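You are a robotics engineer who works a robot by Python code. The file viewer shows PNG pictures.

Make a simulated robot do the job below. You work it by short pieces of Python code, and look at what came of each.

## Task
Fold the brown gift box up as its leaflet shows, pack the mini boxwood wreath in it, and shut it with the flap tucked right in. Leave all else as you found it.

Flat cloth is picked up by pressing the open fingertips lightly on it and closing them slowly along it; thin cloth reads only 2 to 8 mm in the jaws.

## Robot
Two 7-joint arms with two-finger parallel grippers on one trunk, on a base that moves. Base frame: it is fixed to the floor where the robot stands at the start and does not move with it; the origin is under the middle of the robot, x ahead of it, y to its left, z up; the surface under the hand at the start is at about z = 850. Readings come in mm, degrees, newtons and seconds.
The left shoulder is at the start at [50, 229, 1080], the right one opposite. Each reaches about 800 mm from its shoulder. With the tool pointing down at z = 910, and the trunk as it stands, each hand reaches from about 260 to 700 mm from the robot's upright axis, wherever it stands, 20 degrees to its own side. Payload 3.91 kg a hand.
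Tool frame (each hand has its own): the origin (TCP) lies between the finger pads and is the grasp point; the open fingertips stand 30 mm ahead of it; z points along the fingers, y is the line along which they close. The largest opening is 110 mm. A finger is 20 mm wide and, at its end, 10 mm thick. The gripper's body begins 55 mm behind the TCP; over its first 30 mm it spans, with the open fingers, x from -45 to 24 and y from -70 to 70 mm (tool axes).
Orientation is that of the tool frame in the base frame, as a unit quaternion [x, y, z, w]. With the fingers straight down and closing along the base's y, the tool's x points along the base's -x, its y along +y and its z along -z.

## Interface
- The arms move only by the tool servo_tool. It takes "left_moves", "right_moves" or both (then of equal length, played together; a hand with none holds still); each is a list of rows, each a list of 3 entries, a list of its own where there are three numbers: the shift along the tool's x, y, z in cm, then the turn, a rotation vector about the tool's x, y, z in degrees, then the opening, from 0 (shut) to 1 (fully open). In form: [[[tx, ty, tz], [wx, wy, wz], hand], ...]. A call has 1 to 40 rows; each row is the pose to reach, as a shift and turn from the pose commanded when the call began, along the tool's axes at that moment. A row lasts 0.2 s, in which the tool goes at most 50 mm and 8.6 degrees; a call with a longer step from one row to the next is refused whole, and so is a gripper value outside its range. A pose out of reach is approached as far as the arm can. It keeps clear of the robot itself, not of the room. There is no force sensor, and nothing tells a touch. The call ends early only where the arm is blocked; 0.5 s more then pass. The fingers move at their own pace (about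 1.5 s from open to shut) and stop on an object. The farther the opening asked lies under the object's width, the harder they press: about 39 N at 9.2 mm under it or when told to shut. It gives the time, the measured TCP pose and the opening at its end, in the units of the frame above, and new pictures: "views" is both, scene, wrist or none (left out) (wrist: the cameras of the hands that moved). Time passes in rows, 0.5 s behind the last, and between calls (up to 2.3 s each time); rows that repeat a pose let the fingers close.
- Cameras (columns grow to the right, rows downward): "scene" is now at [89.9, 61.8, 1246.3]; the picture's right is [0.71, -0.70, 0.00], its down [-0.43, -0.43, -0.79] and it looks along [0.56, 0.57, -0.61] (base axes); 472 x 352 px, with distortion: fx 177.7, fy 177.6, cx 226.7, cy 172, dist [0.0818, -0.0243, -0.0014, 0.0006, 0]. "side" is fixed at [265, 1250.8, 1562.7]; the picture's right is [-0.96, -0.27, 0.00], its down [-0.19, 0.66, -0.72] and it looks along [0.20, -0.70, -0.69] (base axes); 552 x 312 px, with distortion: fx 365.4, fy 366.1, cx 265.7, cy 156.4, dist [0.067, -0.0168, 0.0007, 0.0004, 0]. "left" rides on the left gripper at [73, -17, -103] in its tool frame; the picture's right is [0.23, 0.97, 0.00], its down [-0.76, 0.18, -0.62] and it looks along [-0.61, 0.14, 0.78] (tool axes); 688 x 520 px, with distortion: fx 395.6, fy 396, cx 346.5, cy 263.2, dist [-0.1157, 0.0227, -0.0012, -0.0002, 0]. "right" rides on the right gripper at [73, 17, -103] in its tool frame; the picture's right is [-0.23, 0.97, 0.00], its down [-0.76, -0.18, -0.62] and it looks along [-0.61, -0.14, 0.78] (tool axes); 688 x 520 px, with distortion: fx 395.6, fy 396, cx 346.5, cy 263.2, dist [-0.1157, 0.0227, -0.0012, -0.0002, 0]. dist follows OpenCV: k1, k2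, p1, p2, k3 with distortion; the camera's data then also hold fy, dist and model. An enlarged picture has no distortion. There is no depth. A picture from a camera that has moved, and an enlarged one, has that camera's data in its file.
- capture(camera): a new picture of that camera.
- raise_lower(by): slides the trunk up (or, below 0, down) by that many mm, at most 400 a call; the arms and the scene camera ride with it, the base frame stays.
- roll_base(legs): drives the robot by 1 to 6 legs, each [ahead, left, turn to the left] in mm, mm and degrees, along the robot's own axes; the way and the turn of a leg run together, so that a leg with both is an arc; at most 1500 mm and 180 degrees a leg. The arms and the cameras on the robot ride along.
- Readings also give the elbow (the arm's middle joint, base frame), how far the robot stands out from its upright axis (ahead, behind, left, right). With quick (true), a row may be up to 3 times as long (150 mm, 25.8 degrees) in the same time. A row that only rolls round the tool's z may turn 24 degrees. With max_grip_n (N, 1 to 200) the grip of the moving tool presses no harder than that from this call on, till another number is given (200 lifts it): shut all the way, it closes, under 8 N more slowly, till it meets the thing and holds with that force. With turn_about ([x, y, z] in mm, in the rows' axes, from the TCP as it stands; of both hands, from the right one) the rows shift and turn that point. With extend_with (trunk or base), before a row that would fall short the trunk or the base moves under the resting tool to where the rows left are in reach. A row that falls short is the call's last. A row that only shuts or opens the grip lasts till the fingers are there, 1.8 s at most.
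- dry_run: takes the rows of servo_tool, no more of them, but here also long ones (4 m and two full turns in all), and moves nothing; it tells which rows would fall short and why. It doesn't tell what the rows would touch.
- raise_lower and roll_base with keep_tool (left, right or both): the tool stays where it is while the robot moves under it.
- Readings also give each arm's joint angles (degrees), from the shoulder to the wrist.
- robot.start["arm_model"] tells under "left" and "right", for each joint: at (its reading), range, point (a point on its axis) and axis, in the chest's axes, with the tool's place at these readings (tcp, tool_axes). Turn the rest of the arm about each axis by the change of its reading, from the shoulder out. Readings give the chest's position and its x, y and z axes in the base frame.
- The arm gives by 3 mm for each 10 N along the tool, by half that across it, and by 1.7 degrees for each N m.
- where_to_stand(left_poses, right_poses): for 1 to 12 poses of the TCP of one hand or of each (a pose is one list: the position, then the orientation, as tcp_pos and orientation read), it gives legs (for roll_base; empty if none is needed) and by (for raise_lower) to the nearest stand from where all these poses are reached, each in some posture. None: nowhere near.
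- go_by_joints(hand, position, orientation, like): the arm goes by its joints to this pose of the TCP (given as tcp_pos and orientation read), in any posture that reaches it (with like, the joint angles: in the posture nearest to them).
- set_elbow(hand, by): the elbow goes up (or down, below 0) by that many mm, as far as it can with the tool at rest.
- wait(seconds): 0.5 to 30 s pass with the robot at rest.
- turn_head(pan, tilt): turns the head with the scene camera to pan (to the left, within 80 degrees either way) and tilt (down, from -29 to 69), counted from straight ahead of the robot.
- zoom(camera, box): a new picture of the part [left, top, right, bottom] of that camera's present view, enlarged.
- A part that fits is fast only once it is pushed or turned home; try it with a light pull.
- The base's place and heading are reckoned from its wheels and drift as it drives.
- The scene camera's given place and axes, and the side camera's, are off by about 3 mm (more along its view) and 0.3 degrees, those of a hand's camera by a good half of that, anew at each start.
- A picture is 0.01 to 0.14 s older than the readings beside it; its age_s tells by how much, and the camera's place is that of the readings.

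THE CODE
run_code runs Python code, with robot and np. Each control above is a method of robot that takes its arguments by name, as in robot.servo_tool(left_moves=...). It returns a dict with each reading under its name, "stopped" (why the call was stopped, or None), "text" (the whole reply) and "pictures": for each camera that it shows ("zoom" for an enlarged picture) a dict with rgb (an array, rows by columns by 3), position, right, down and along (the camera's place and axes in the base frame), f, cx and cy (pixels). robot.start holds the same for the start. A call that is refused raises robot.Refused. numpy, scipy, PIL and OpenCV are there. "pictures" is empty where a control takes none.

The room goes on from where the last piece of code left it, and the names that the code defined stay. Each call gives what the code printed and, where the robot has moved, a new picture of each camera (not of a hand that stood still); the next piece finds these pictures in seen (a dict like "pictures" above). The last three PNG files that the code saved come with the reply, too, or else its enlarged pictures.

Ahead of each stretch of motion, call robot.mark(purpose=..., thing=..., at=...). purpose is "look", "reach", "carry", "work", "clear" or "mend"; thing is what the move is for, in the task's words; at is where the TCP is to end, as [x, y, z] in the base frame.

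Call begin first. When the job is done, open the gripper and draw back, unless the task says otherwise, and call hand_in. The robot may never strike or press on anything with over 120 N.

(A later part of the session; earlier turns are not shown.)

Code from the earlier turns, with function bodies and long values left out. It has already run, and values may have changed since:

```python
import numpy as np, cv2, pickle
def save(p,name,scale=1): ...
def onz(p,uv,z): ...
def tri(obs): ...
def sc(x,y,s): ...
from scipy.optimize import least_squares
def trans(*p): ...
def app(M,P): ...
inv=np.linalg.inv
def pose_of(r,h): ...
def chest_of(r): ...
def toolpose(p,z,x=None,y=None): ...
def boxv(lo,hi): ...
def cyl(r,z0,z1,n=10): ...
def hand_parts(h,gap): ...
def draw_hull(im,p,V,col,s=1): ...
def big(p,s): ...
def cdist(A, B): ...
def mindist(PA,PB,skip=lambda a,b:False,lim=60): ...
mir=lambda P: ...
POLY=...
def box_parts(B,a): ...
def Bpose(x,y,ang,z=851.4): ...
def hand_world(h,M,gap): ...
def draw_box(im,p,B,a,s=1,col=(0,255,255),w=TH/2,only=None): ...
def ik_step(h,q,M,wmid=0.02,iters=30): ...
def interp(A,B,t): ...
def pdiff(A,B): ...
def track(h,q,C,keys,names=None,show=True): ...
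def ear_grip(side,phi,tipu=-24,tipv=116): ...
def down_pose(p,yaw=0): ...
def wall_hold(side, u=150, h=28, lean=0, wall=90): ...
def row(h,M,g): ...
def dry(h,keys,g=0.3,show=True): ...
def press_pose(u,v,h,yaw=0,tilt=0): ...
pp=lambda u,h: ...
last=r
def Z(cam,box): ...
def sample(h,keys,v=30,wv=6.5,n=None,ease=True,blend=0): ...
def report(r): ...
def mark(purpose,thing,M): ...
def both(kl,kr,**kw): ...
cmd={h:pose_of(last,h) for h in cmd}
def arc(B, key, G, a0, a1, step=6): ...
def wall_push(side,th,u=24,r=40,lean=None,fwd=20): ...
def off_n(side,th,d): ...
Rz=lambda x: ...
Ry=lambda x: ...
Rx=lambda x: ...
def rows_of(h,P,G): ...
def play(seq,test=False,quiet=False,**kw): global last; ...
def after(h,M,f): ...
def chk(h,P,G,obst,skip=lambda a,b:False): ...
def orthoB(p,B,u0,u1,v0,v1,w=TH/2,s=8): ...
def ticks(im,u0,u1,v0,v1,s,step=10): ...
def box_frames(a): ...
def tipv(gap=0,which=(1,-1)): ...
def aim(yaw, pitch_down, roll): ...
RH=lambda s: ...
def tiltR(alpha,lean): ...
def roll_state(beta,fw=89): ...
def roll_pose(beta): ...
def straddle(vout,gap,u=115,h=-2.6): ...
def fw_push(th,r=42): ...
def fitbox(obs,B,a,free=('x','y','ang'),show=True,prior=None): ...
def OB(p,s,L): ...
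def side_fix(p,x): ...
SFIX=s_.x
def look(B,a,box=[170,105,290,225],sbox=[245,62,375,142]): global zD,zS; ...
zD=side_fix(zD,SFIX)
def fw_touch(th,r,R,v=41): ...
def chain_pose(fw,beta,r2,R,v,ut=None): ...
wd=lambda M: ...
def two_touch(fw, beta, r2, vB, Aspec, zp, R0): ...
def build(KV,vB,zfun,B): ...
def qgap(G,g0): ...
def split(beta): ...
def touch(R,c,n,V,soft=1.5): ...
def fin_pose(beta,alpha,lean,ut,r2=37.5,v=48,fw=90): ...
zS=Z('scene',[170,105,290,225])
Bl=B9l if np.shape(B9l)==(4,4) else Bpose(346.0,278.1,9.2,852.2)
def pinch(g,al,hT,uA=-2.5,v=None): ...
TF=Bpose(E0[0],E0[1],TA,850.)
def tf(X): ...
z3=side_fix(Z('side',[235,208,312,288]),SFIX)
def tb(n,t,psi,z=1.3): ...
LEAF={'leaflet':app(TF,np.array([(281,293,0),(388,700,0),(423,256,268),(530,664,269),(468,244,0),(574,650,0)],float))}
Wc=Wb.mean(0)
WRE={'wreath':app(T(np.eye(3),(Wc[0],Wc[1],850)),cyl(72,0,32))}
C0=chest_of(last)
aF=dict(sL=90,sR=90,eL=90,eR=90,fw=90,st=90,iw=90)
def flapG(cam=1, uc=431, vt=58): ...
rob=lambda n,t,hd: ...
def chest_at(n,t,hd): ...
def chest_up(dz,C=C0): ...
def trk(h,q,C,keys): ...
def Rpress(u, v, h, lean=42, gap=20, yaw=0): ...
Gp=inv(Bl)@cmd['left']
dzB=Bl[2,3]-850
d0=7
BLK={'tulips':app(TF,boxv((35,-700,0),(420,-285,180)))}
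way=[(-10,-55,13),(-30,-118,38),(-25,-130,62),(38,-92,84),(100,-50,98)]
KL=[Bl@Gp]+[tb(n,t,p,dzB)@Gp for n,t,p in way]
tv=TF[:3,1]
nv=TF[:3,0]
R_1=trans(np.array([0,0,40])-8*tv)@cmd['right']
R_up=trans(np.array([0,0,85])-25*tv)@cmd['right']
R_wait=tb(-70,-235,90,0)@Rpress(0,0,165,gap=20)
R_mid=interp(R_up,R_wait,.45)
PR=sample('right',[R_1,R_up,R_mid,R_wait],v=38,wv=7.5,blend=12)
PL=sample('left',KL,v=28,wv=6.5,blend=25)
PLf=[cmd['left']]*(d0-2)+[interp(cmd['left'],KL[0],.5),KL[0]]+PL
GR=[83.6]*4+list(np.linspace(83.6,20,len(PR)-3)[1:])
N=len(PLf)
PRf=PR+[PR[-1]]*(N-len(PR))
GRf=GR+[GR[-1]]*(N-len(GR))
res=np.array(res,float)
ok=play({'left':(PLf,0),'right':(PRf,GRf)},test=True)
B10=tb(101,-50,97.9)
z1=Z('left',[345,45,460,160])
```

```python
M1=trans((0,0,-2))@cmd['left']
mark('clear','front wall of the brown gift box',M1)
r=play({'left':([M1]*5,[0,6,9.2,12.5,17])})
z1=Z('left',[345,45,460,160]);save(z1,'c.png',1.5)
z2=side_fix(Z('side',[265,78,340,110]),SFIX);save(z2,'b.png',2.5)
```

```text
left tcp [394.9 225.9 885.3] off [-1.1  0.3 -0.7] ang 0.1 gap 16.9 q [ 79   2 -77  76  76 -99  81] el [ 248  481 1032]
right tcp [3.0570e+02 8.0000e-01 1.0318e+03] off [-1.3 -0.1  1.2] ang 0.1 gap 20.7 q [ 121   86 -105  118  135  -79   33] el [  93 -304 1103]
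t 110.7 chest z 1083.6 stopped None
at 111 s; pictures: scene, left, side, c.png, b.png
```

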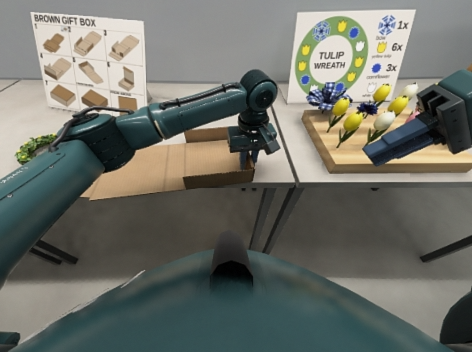

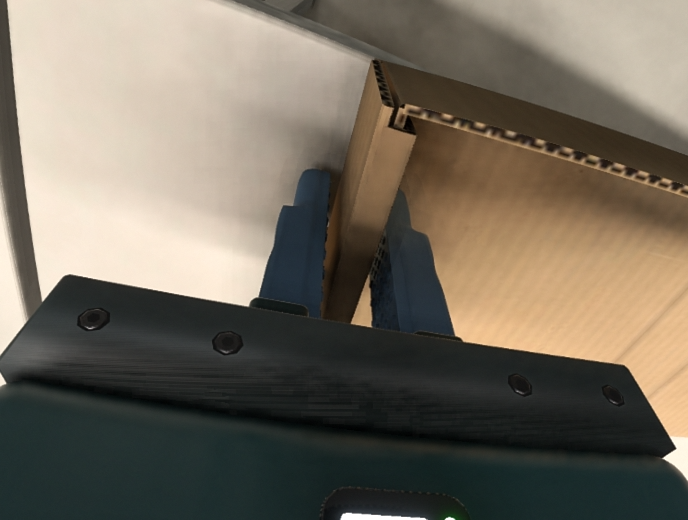

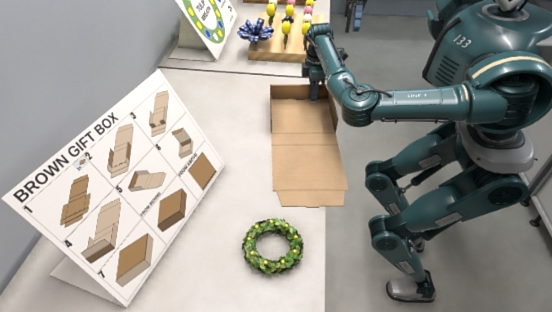

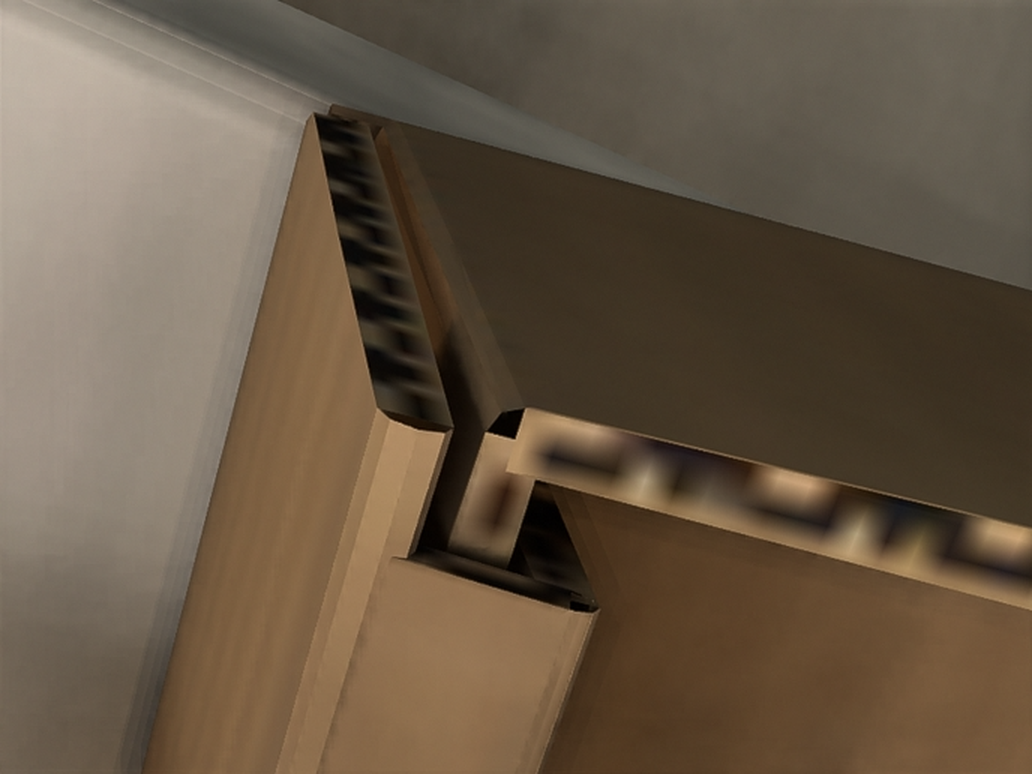

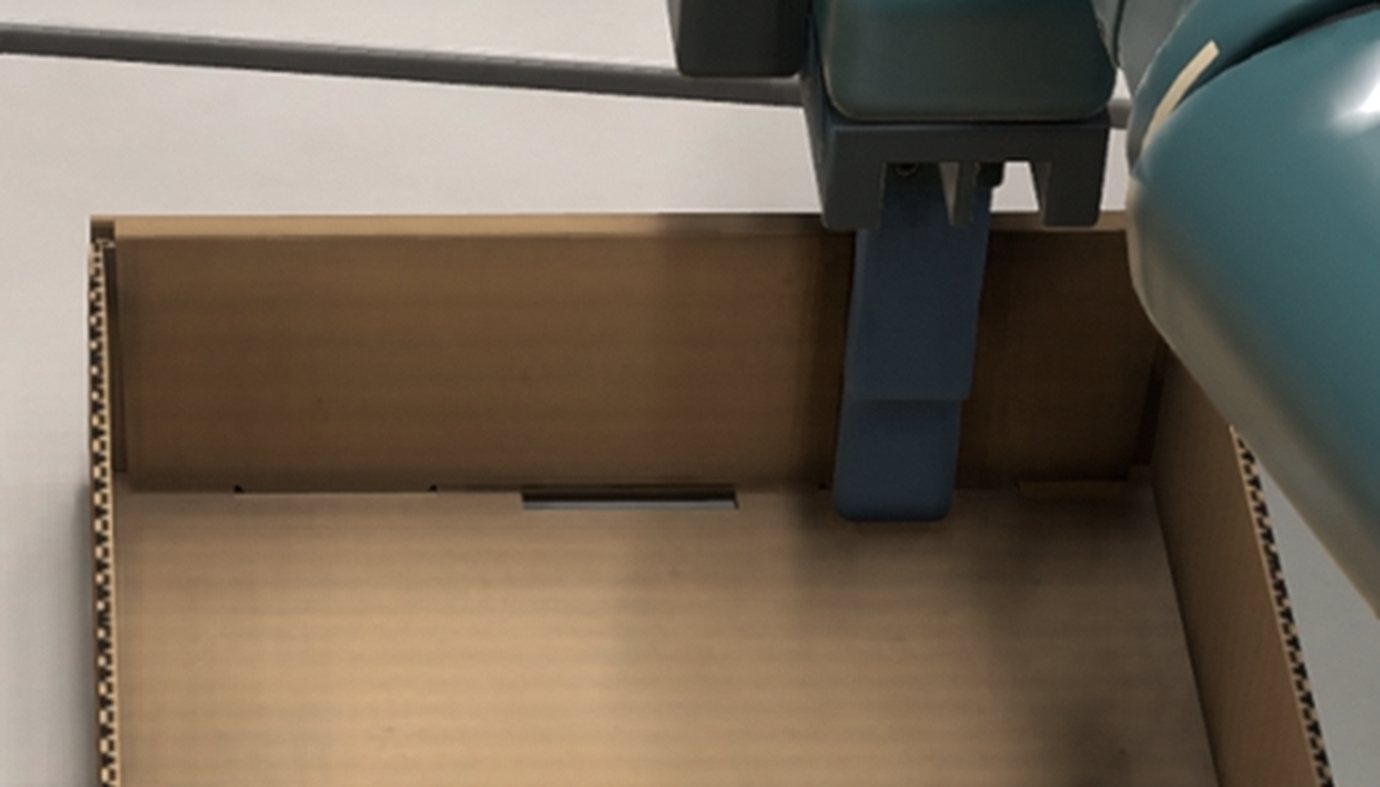

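```python
uB=B10[:3,0];vB=B10[:3,1]
def wgrip(c,h): return toolpose(np.array([c[0],c[1],850+h+30.])+52.4*vB,(0,0,-1),x=-uB)
Wpre=wgrip(Wc,55)
K1=trans((0,0,38))@cmd['left'];K2=trans(np.array([0,0,78])+18*uB)@cmd['left']
Km=interp(K2,Wpre,.55);Km[2,3]=850+30+95
P=sample('left',[K1,K2,Km,Wpre],v=42,wv=7.8,blend=14)
G=[22,22,22]+list(np.linspace(22,60,len(P)-2)[1:]);G=qgap(G,17);G[-1]=60
bp=box_parts(B10,aF)
chk('left',P,G,{**bp,**LEAF,**WRE})
track('left',np.array(last['left_joint angles']),chest_of(last),[K2,Km,Wpre,wgrip(Wc,2)])
if play({'left':(P+[wgrip(Wc,2)],G+[60])},test=True):
    mark('reach','mini boxwood wreath',Wpre)
    r=play({'left':(P,G)},views='both')
```

```text
left [5, 3, 24, 46, 56, 60, 60, 60, 60, 60, 60, 60, 60, 60, 37, 29, 25, 23] (np.float64(3.9), 'f-tip', 'fw')
l 0 [ 95   6 -83  79  93 -98  82] margin 16 err 0.0 elbow [ 249.  504. 1111.]
l 1 [ 110   53 -102   98  102  -93  102] margin 22 err 0.0 elbow [ 100.  709. 1148.]
l 2 [ 108   69 -108   71   97  -91   99] margin 24 err 0.0 elbow [  29.  745. 1118.]
l 3 [ 101   69 -109   71   97  -84  100] margin 31 err 0.0 elbow [  30.  746. 1103.]
dry: 19 rows; every row is in reach
left tcp [325.5 802.8 934.1] off [ 1.2  0.8 -0.9] ang 0.3 gap 60.1 q [ 87  68 -79  70  86 -98 100] el [  36  746 1084]
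right tcp [3.0580e+02 8.0000e-01 1.0318e+03] off [-1.2 -0.1  1.2] ang 0.1 gap 20.7 q [ 126   86 -111  118  135  -79   33] el [  92 -303 1108]
t 114.7 chest z 1086.7 stopped None
at 115 s; pictures: scene, left, side
```

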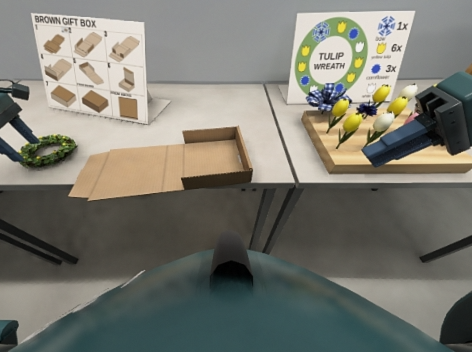

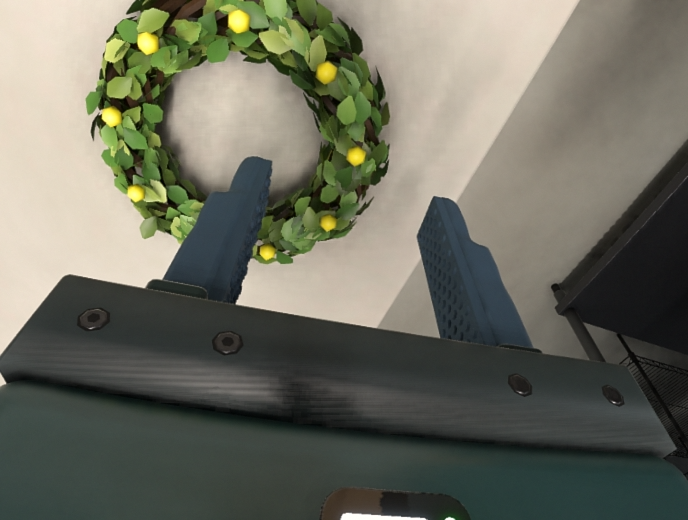

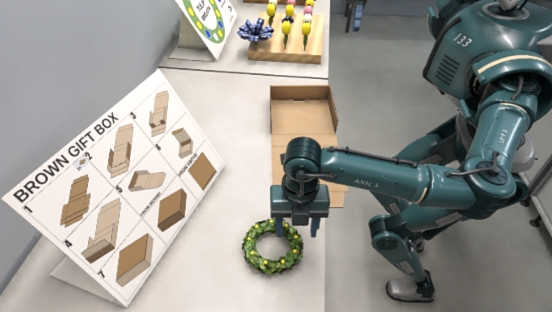

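```python
pl=seen['left']
# berries: left camera <-> side zoom
pairs=[((238,21),(667,135)),((326,72),(819,171)),((356,156),(911,284)),((328,223),(900,425)),((267,252),(781,526)),((135,192),(477,444)),((111,116),(446,304)),((148,43),(521,183))]
Xs=[]
for a,b in pairs:
    X,e=tri([(pl,a),(z3,sc(*b,2.5))]);Xs.append(X);print(tf(X),e)
Xs=np.array(Xs)
for zz in (878,882,886):
    Xb=onz(pl,[a for a,b in pairs],zz)
    s=least_squares(lambda x:np.linalg.norm(Xb[:,:2]-x[:2],axis=1)-x[2],[Wc[0],Wc[1],52]);print(zz,tf([s.x[0],s.x[1],zz]),s.x[2].round(1),np.abs(s.fun).max().round(1))
look(B10,aF,box=[60,105,270,215],sbox=[235,70,385,215])
```

```text
[[128.8 484.3  30. ]] [array([-3.1, -1.4]), array([1.9, 0.6])]
[[ 93.5 490.2  31. ]] [array([-2.7, -0.8]), array([1.8, 0.1])]
[[ 70.6 517.6  31. ]] [array([-2.5, -0.6]), array([ 1.9, -0.2])]
[[ 70.5 553.3  31. ]] [array([-2. , -0.5]), array([ 1.8, -0.1])]
[[ 93.3 580.4  30.7]] [array([-1.9, -0.5]), array([1.9, 0.1])]
[[159.6 569.1  29.7]] [array([-2. , -0.6]), array([1.6, 0.7])]
[[171.8 535.6  29.8]] [array([-2.6, -1. ]), array([1.6, 0.9])]
[[159.7 502.1  30. ]] [array([-4., -2.]), array([2.4, 1.2])]
878 [[118.6 536.8  28. ]] 52.8 0.2
882 [[118.  534.7  32. ]] 51.5 0.2
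886 [[117.5 532.7  36. ]] 50.2 0.2
at 115 s; pictures: a.png, b.png
```

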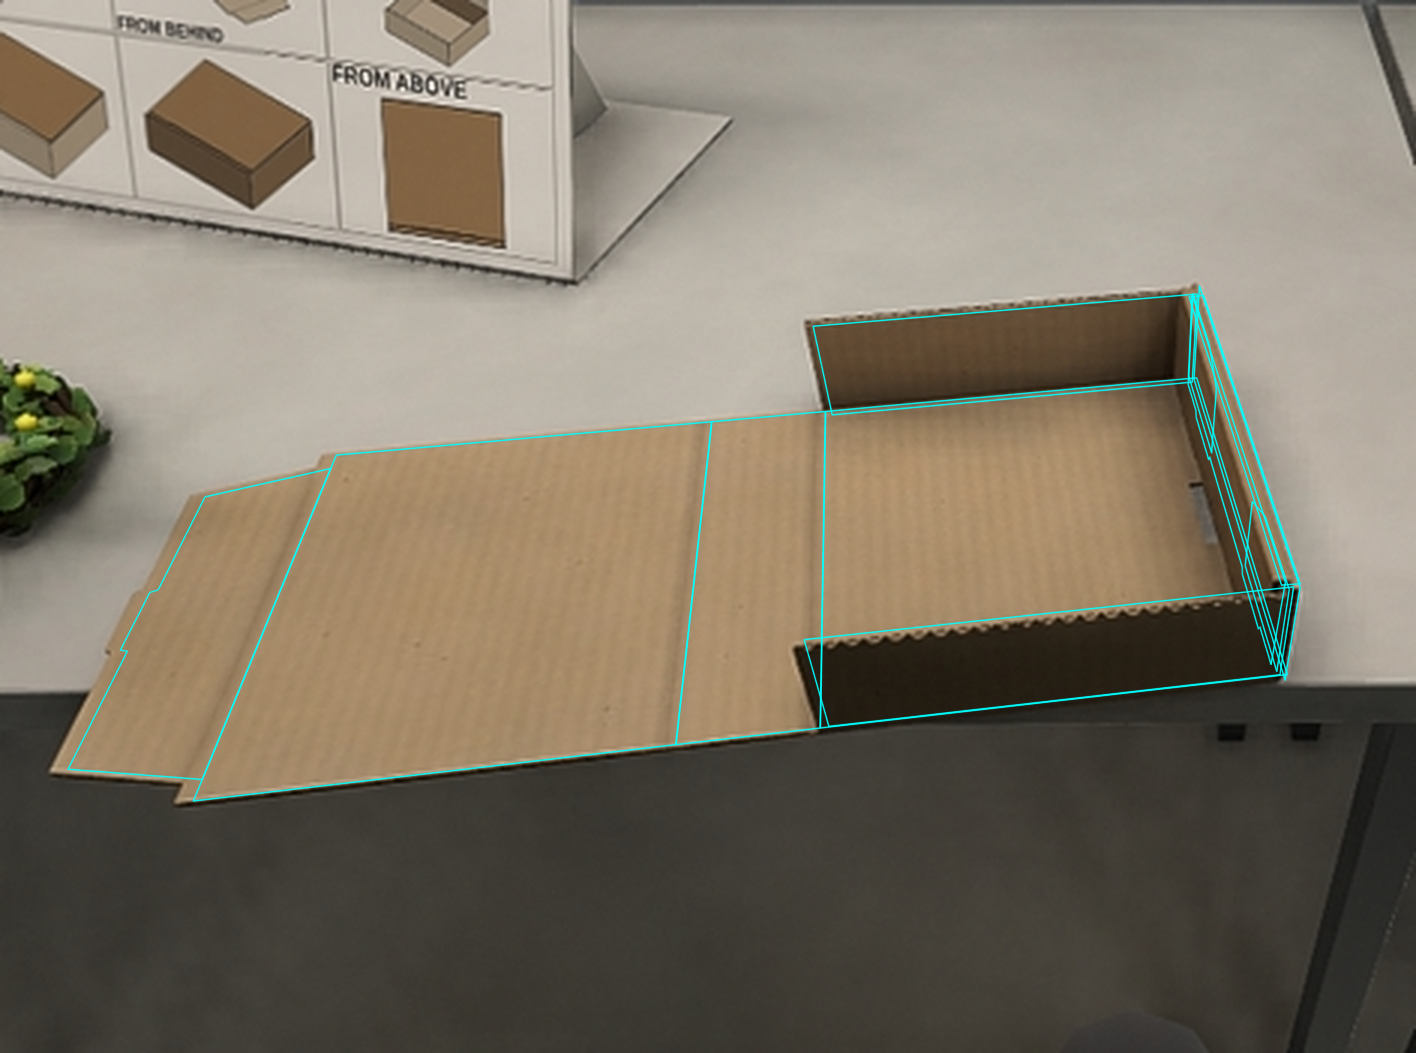

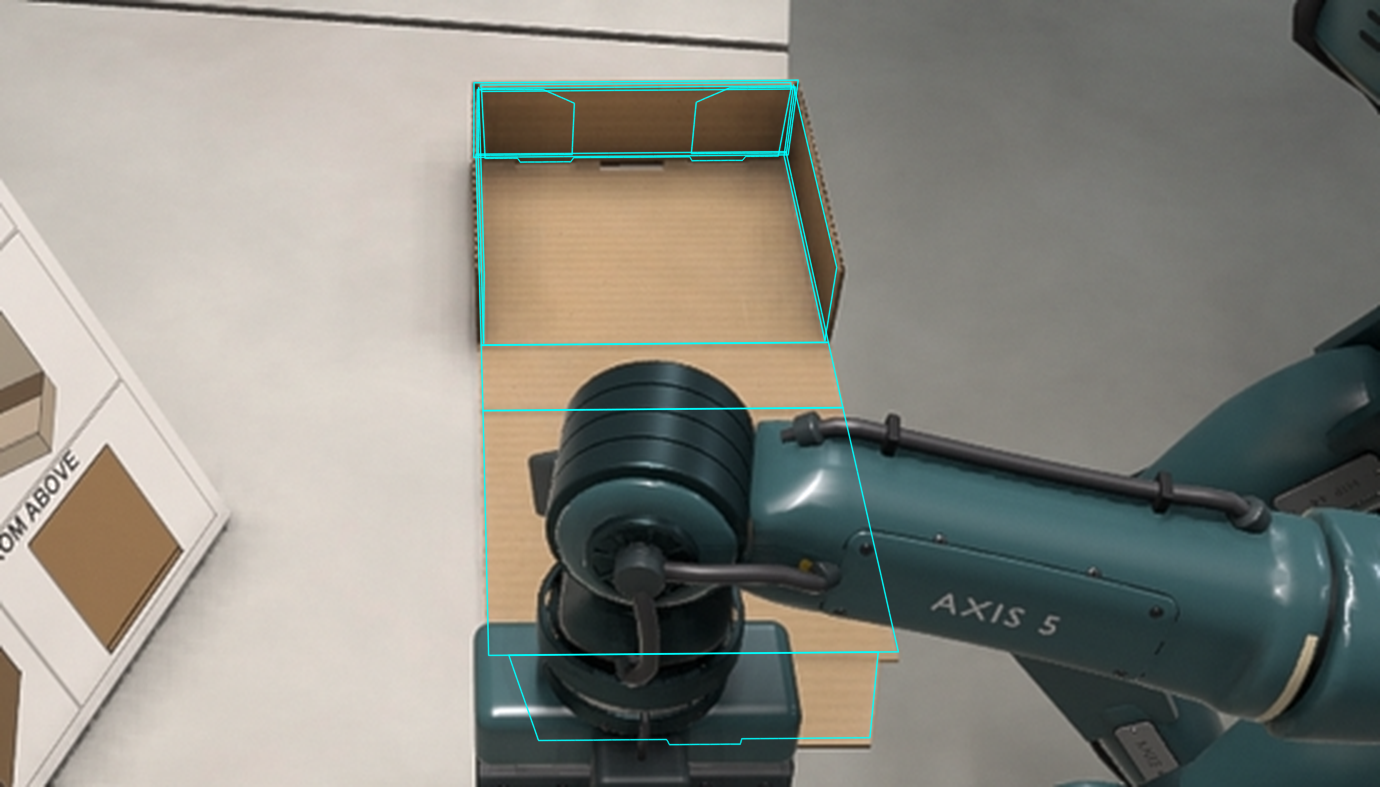

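```python
Wc2=app(TF,(119.5,535.3,0))[0]
Wg=wgrip(Wc2,3)
P=sample('left',[Wg],v=22)
G=[60]*(len(P)-1)+[56]
mark('reach','mini boxwood wreath',Wg)
r=play({'left':(P+[Wg],G+[8])},max_grip_n=20,views='wrist')
```

```text
left tcp [324.9 801.3 882.1] off [ 2.1 -1.9 -0.9] ang 0.4 gap 32.9 q [ 81  69 -79  71  86 -91 100] el [  30  748 1069]
right tcp [3.0570e+02 7.0000e-01 1.0318e+03] off [-1.3 -0.2  1.2] ang 0.1 gap 20.7 q [ 126   86 -111  118  135  -79   33] el [  92 -303 1108]
t 117.7 chest z 1086.7 stopped None
at 118 s; pictures: scene, left, side
```

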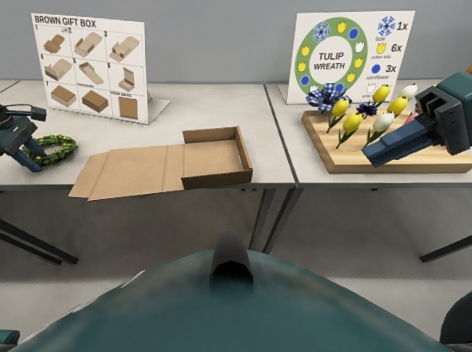

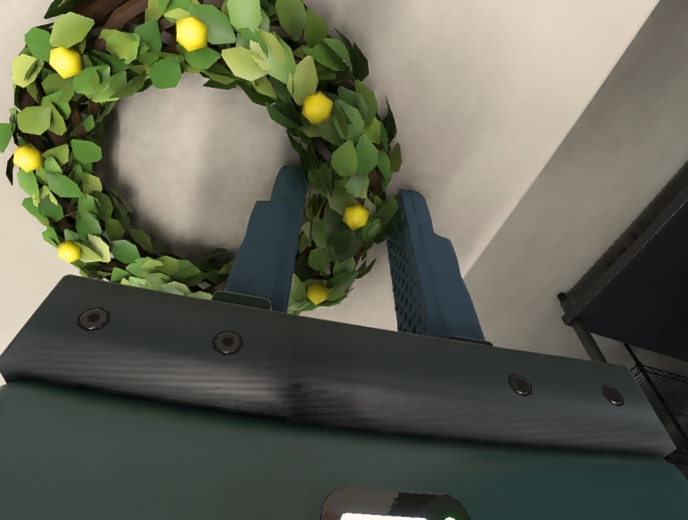

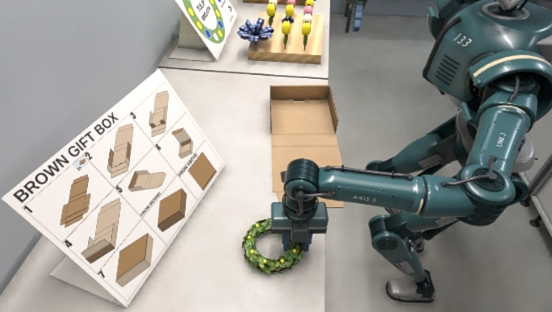

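```python
B11=B10@trans((4,0,0))
cB=app(B11,(99,-5,0))[0]
Wd=wgrip(cB,3+2.7+0.5)
Ka=trans(np.array([0,0,45])-8*uB)@cmd['left']
Kb=interp(cmd['left'],Wd,.3);Kb[2,3]=850+33+75
Kc=trans(np.array([0,0,68])+35*uB)@Wd
Kd=trans((0,0,40))@Wd
P=sample('left',[Ka,Kb,Kc,Kd,Wd],v=36,blend=18)
bp=box_parts(B11,aF);walls={k:bp[k] for k in ('sL','sR','iw','fw')}
chk('left',P,36,walls)
print([int(mindist({'w':app(M@inv(Wg)@trans((Wc2[0],Wc2[1],850)),cyl(72,0,32))},walls)[0]) for M in P])
if play({'left':(P,8)},test=True):
    mark('carry','mini boxwood wreath into the brown gift box',Wd)
    r=play({'left':(P,8)},views='both')
```

```text
left [60, 60, 60, 60, 60, 60, 60, 60, 60, 60, 60, 60, 39, 33, 24, 19, 14, 14] (np.float64(14.2), 'f+base', 'sL')
[60, 60, 60, 60, 60, 60, 60, 60, 60, 60, 37, 25, 20, 24, 23, 20, 19, 19]
dry: 18 rows; every row is in reach
left tcp [369.4 319.8 886.5] off [ 0.6 -2.2  0.3] ang 0.1 gap 32.9 q [ 86  21 -86  94  86 -93 171] el [ 222  580 1063]
right tcp [3.0570e+02 7.0000e-01 1.0321e+03] off [-1.3 -0.2  1.5] ang 0.1 gap 20.7 q [ 128   85 -113  118  135  -79   33] el [  91 -303 1106]
t 121.7 chest z 1083.4 stopped None
at 122 s; pictures: scene, left, side
```

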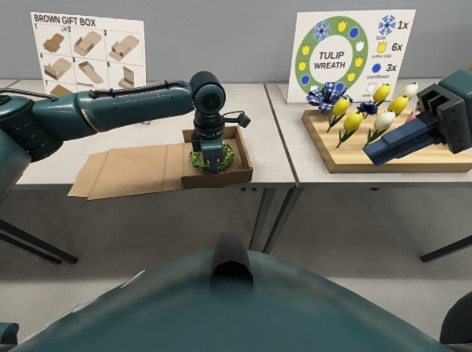

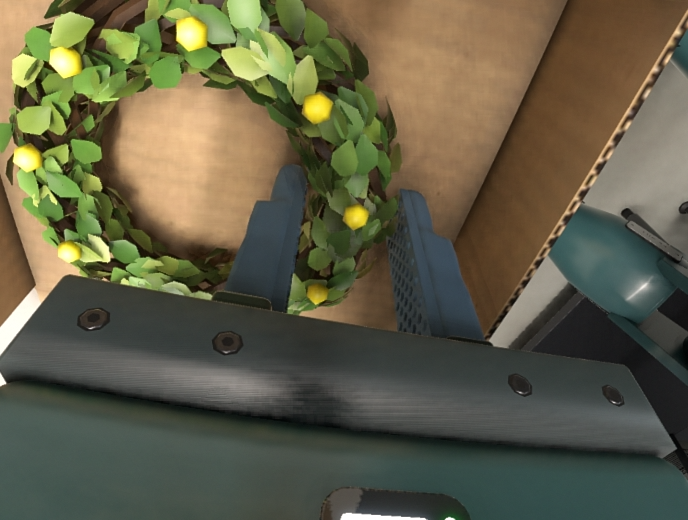

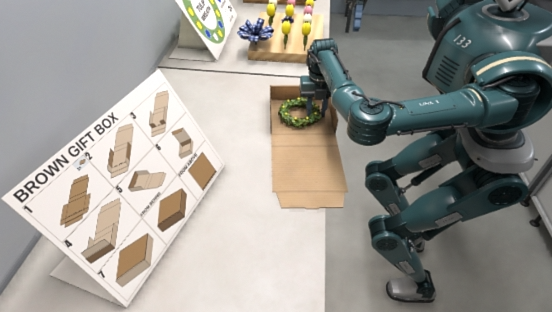

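```python
M0=cmd['left']
Ka=trans(np.array([0,0,40])+3*uB)@M0
Kb=trans(np.array([0,0,85])+25*uB)@M0@Rz(-4)
Kc=trans(np.array([0,0,105])+110*uB+20*vB)@M0@Rz(-8)
P=[M0,M0]+sample('left',[Ka,Kb,Kc],v=36,blend=10)
G=[40,47]+[47]*(len(P)-5)+[42,36,30]
chk('left',P,G,walls)
track('left',np.array(last['left_joint angles']),chest_of(last),[Ka,Kb,Kc])
print(last['robot x, y, heading'])
if play({'left':(P,G)},test=True):
    mark('clear','mini boxwood wreath',Kc)
    r=play({'left':(P,G)},views='none')
    look(B11,aF,box=[60,105,270,215],sbox=[235,70,385,215])
```

```text
left [12, 8, 8, 13, 25, 43, 50, 56, 60] (np.float64(8.7), 'f+base', 'sL')
l 0 [ 93  21 -88  94  93 -93 171] margin 0 err 0.0 elbow [ 222.  587. 1099.]
l 1 [105  25 -94  96 103 -90 172] margin 0 err 0.8 elbow [ 204.  602. 1155.]
l 2 [ 122   38 -111  108  114  -82  170] margin 1 err 0.6 elbow [ 135.  658. 1213.]
[-72.4, 213.4, 8.4]
dry: 9 rows; every row is in reach
left tcp [317.5 421.3 991.1] off [-0.6 -0.4 -0.1] ang 0.5 gap 29.8 q [ 115   40 -102  109  109  -88  172] el [ 141  668 1184]
right tcp [3.0570e+02 9.0000e-01 1.0318e+03] off [-1.3 -0.   1.2] ang 0.1 gap 20.7 q [ 128   86 -113  118  135  -79   33] el [  89 -306 1108]
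t 124.3 chest z 1086.3 stopped None
at 124 s; pictures: scene, left, side, a.png, b.png
```

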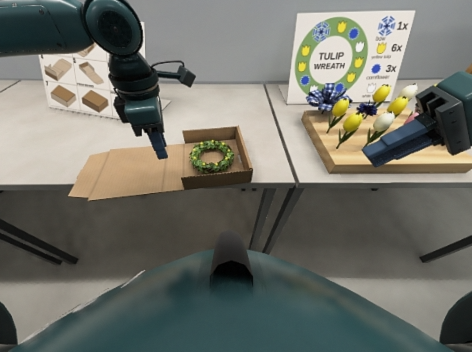

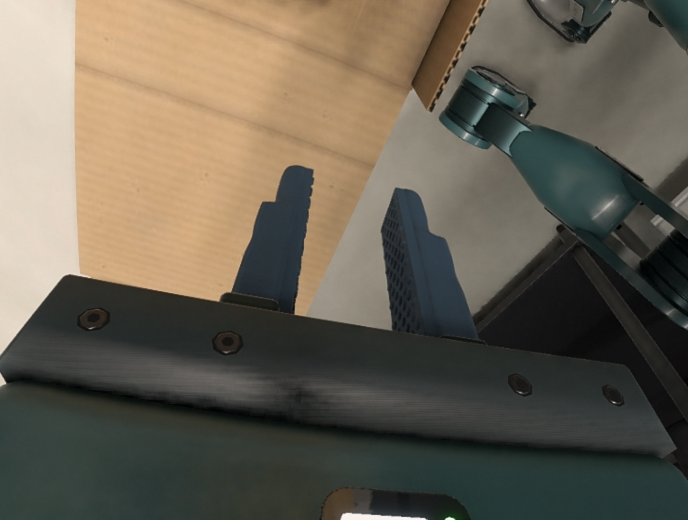

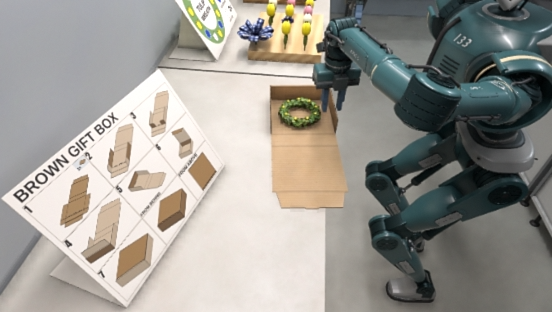

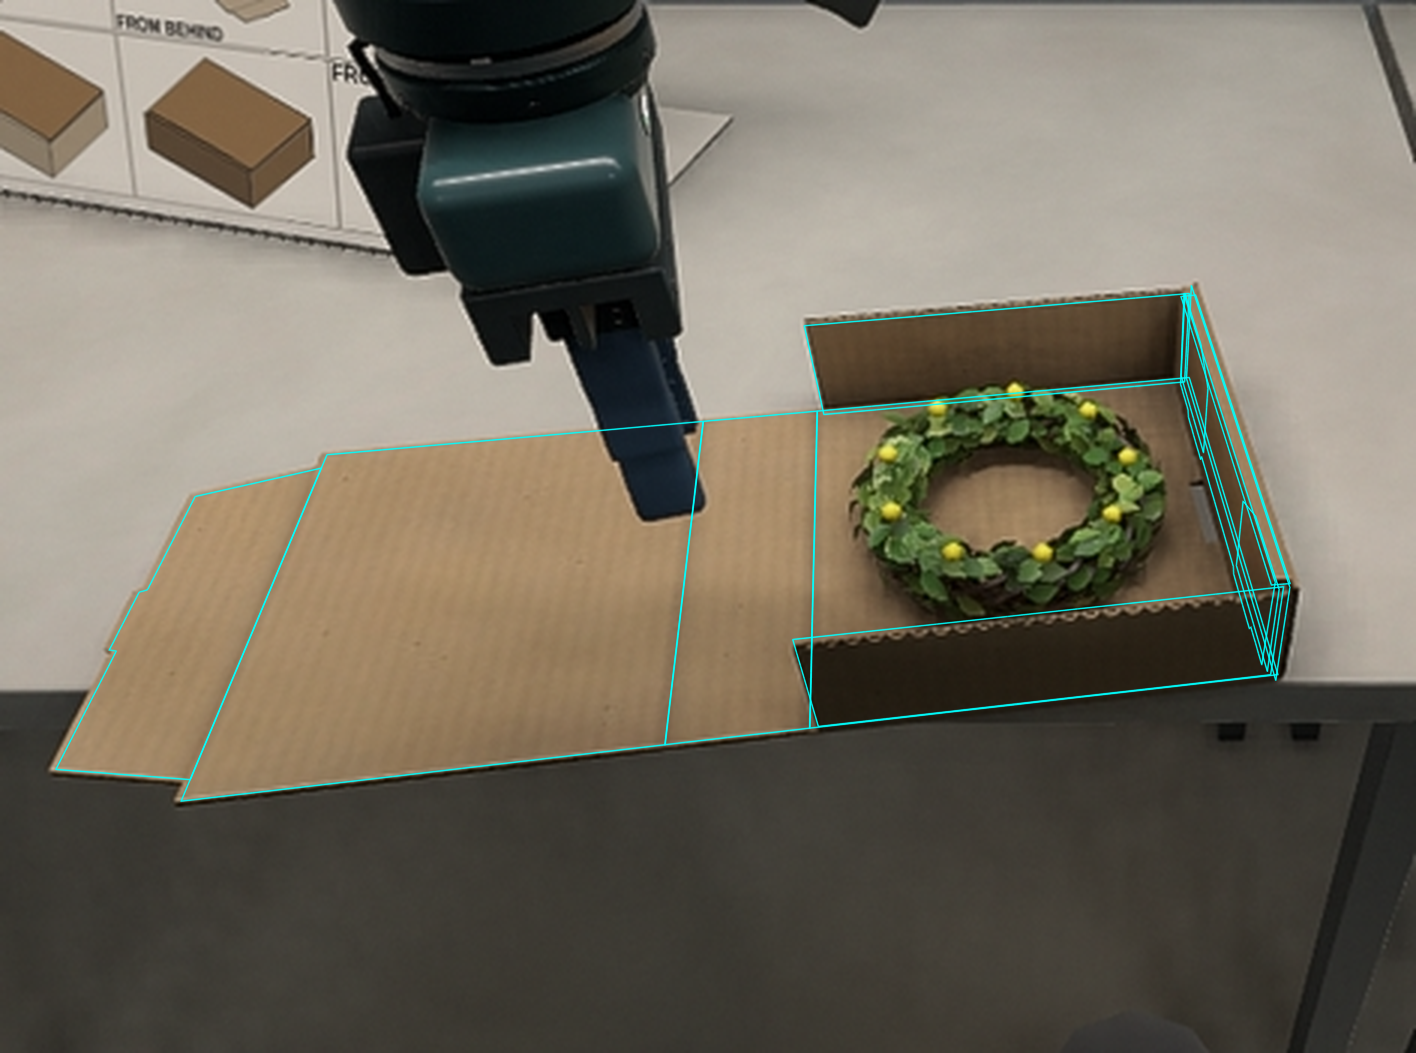

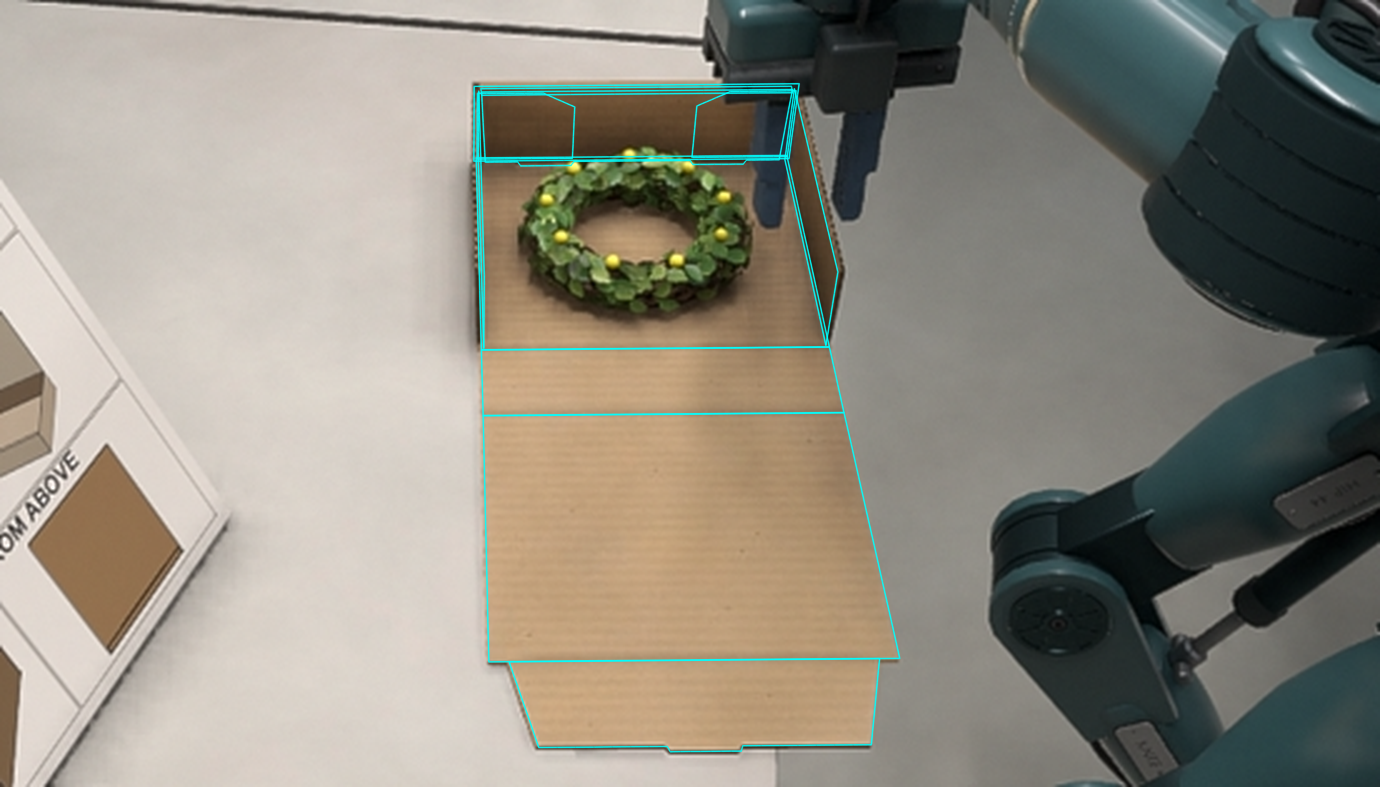

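```python
pre_side=zD;pre_scene=zS
Fg=B11@flapG(1);mark('reach','flap of the brown gift box',Fg)
r=robot.roll_base(legs=[[-120,-38,8.3]]);last=r
for h in ('left','right'): cmd[h]=pose_of(r,h)
print(r['stopped'],r['robot x, y, heading'],r['stands out']);report(r)
look(B11,aF,box=[90,85,270,195],sbox=[235,70,385,215])
```

```text
None [-181.0, 153.7, 17.0] [477.0, 295.0, 478.0, 599.0]
left tcp [176.3 415.  993.5] off [0. 0. 0.] ang 0.0 gap 29.8 q [ 115   40 -102  109  109  -88  172] el [ -36  627 1183]
right tcp [ 225.8   -2.9 1032. ] off [0. 0. 0.] ang 0.0 gap 20.7 q [ 128   86 -113  118  135  -79   33] el [  59 -332 1105]
t 125.8 chest z 1085.2 stopped None
at 126 s; pictures: scene, right, left, side, a.png, b.png
```

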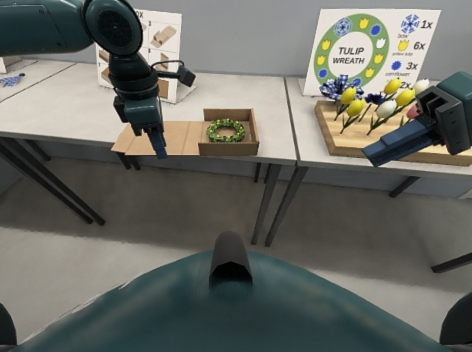

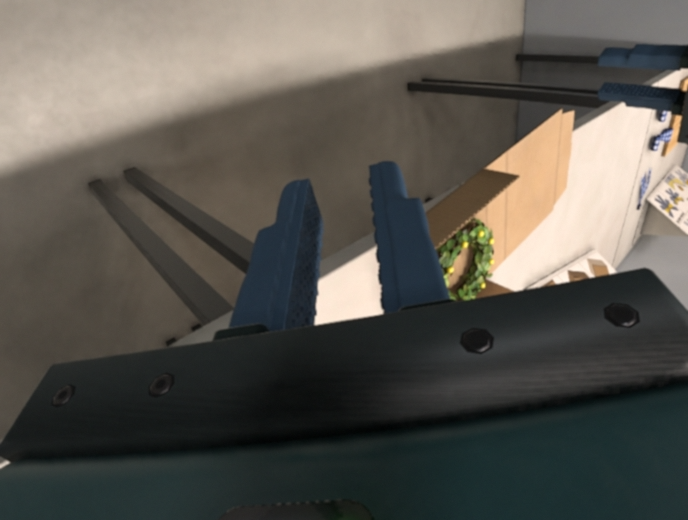

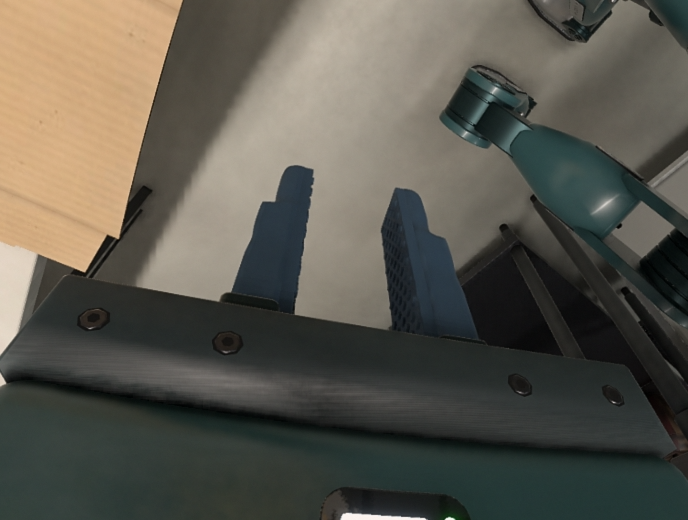

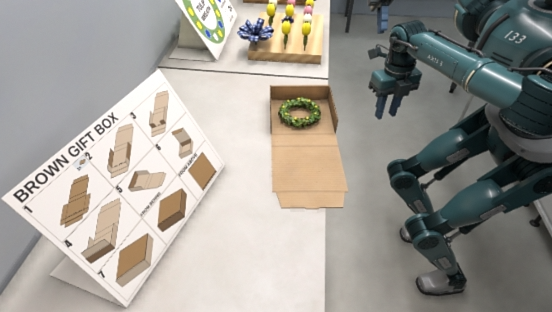

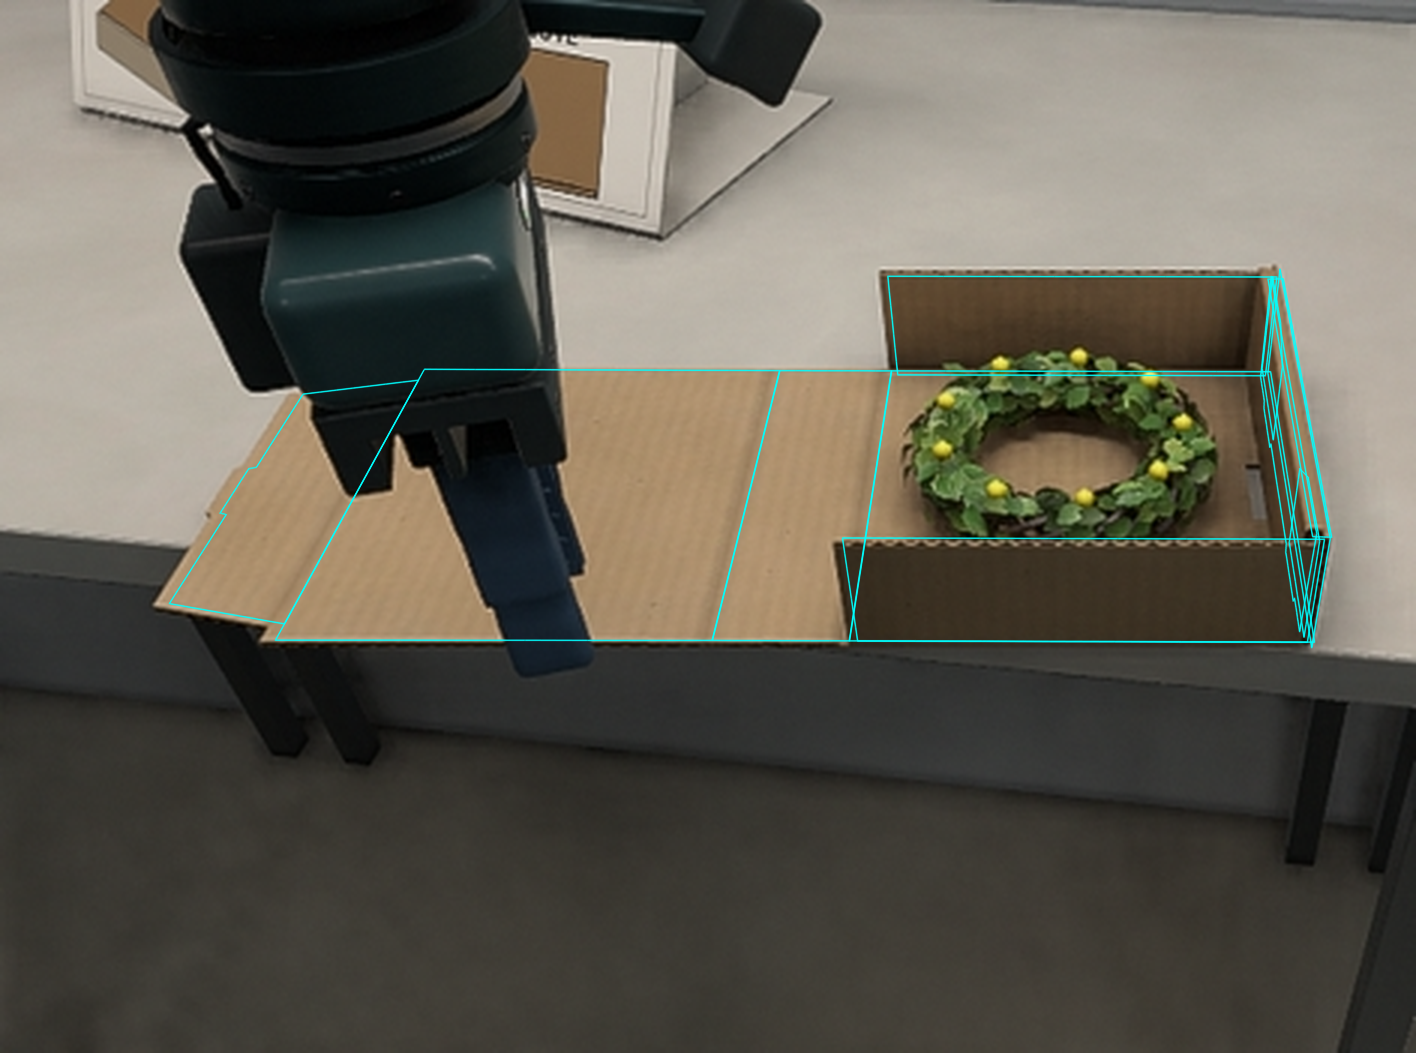

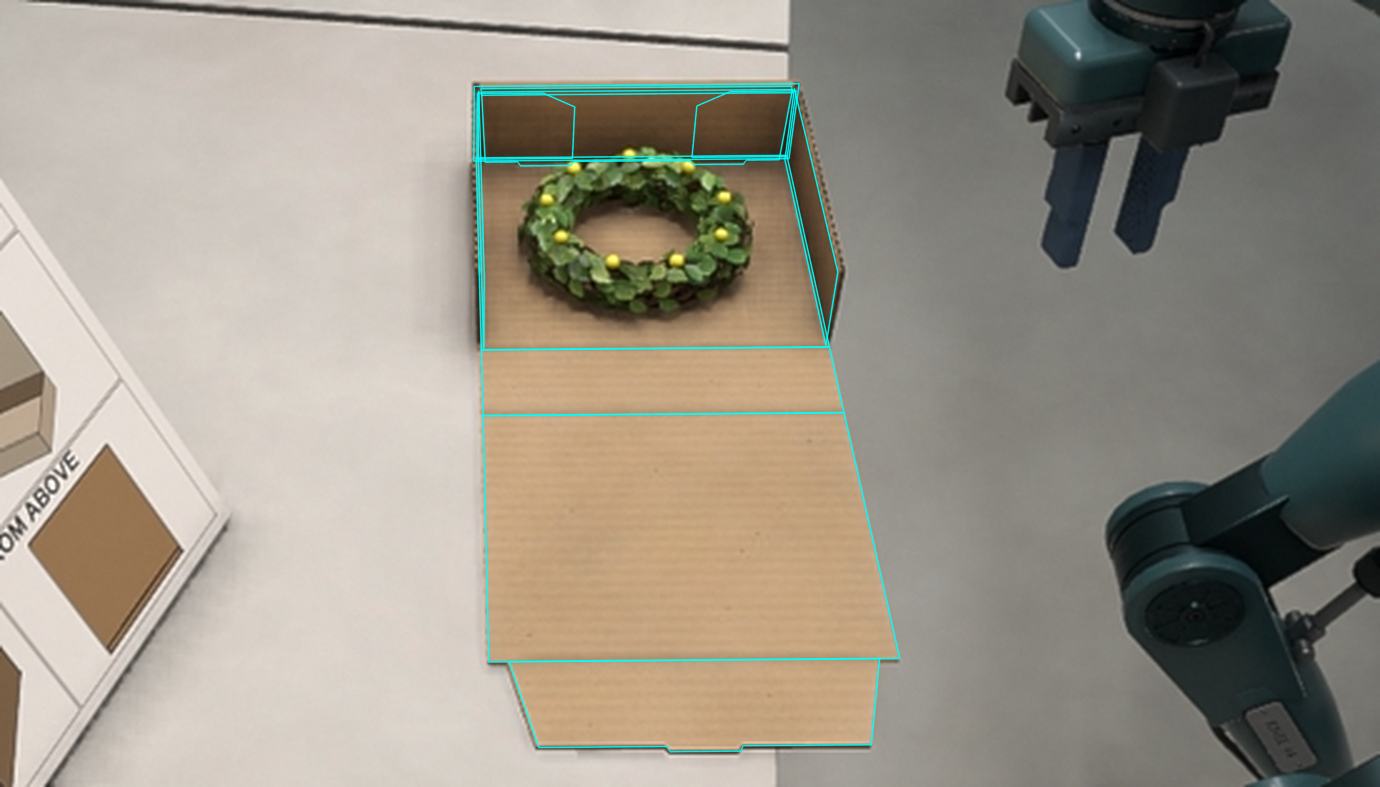

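```python
B12=B11@trans((3,0,0))
zA=Z('scene',[190,100,268,160]);im=big(zA,3);save(im,'a.png')
zL=Z('left',[0,130,190,290]);im=big(zL,1.8);draw_box(im,zL,B12,aF,1.8);save(im,'b.png')
zR=Z('right',[410,95,610,305]);im=big(zR,1.8);draw_box(im,zR,B12,aF,1.8);save(im,'c.png')
print({k:POLY[k] for k in ('fl','lid','bk','sL','fw','st')})
```

```text
{'fl': [(409, -87), (460, -75), (460, -17), (463, -16), (463, 16), (460, 17), (460, 75), (409, 87)], 'lid': [(237, -96), (409, -96.5), (409, 96.5), (237, 96)], 'bk': [(183, -96), (237, -96), (237, 96), (183, 96)], 'sL': [(2.5, 96), (180, 96), (180, 147.3), (2.5, 147.3)], 'fw': [(0, -97.4), (0, 97.4), (-54, 97.4), (-54, -97.4)], 'st': [(-52.8, -93.3), (-52.8, 93.3), (-59.8, 93), (-59.8, -93)]}
at 126 s; pictures: a.png, b.png, c.png
```

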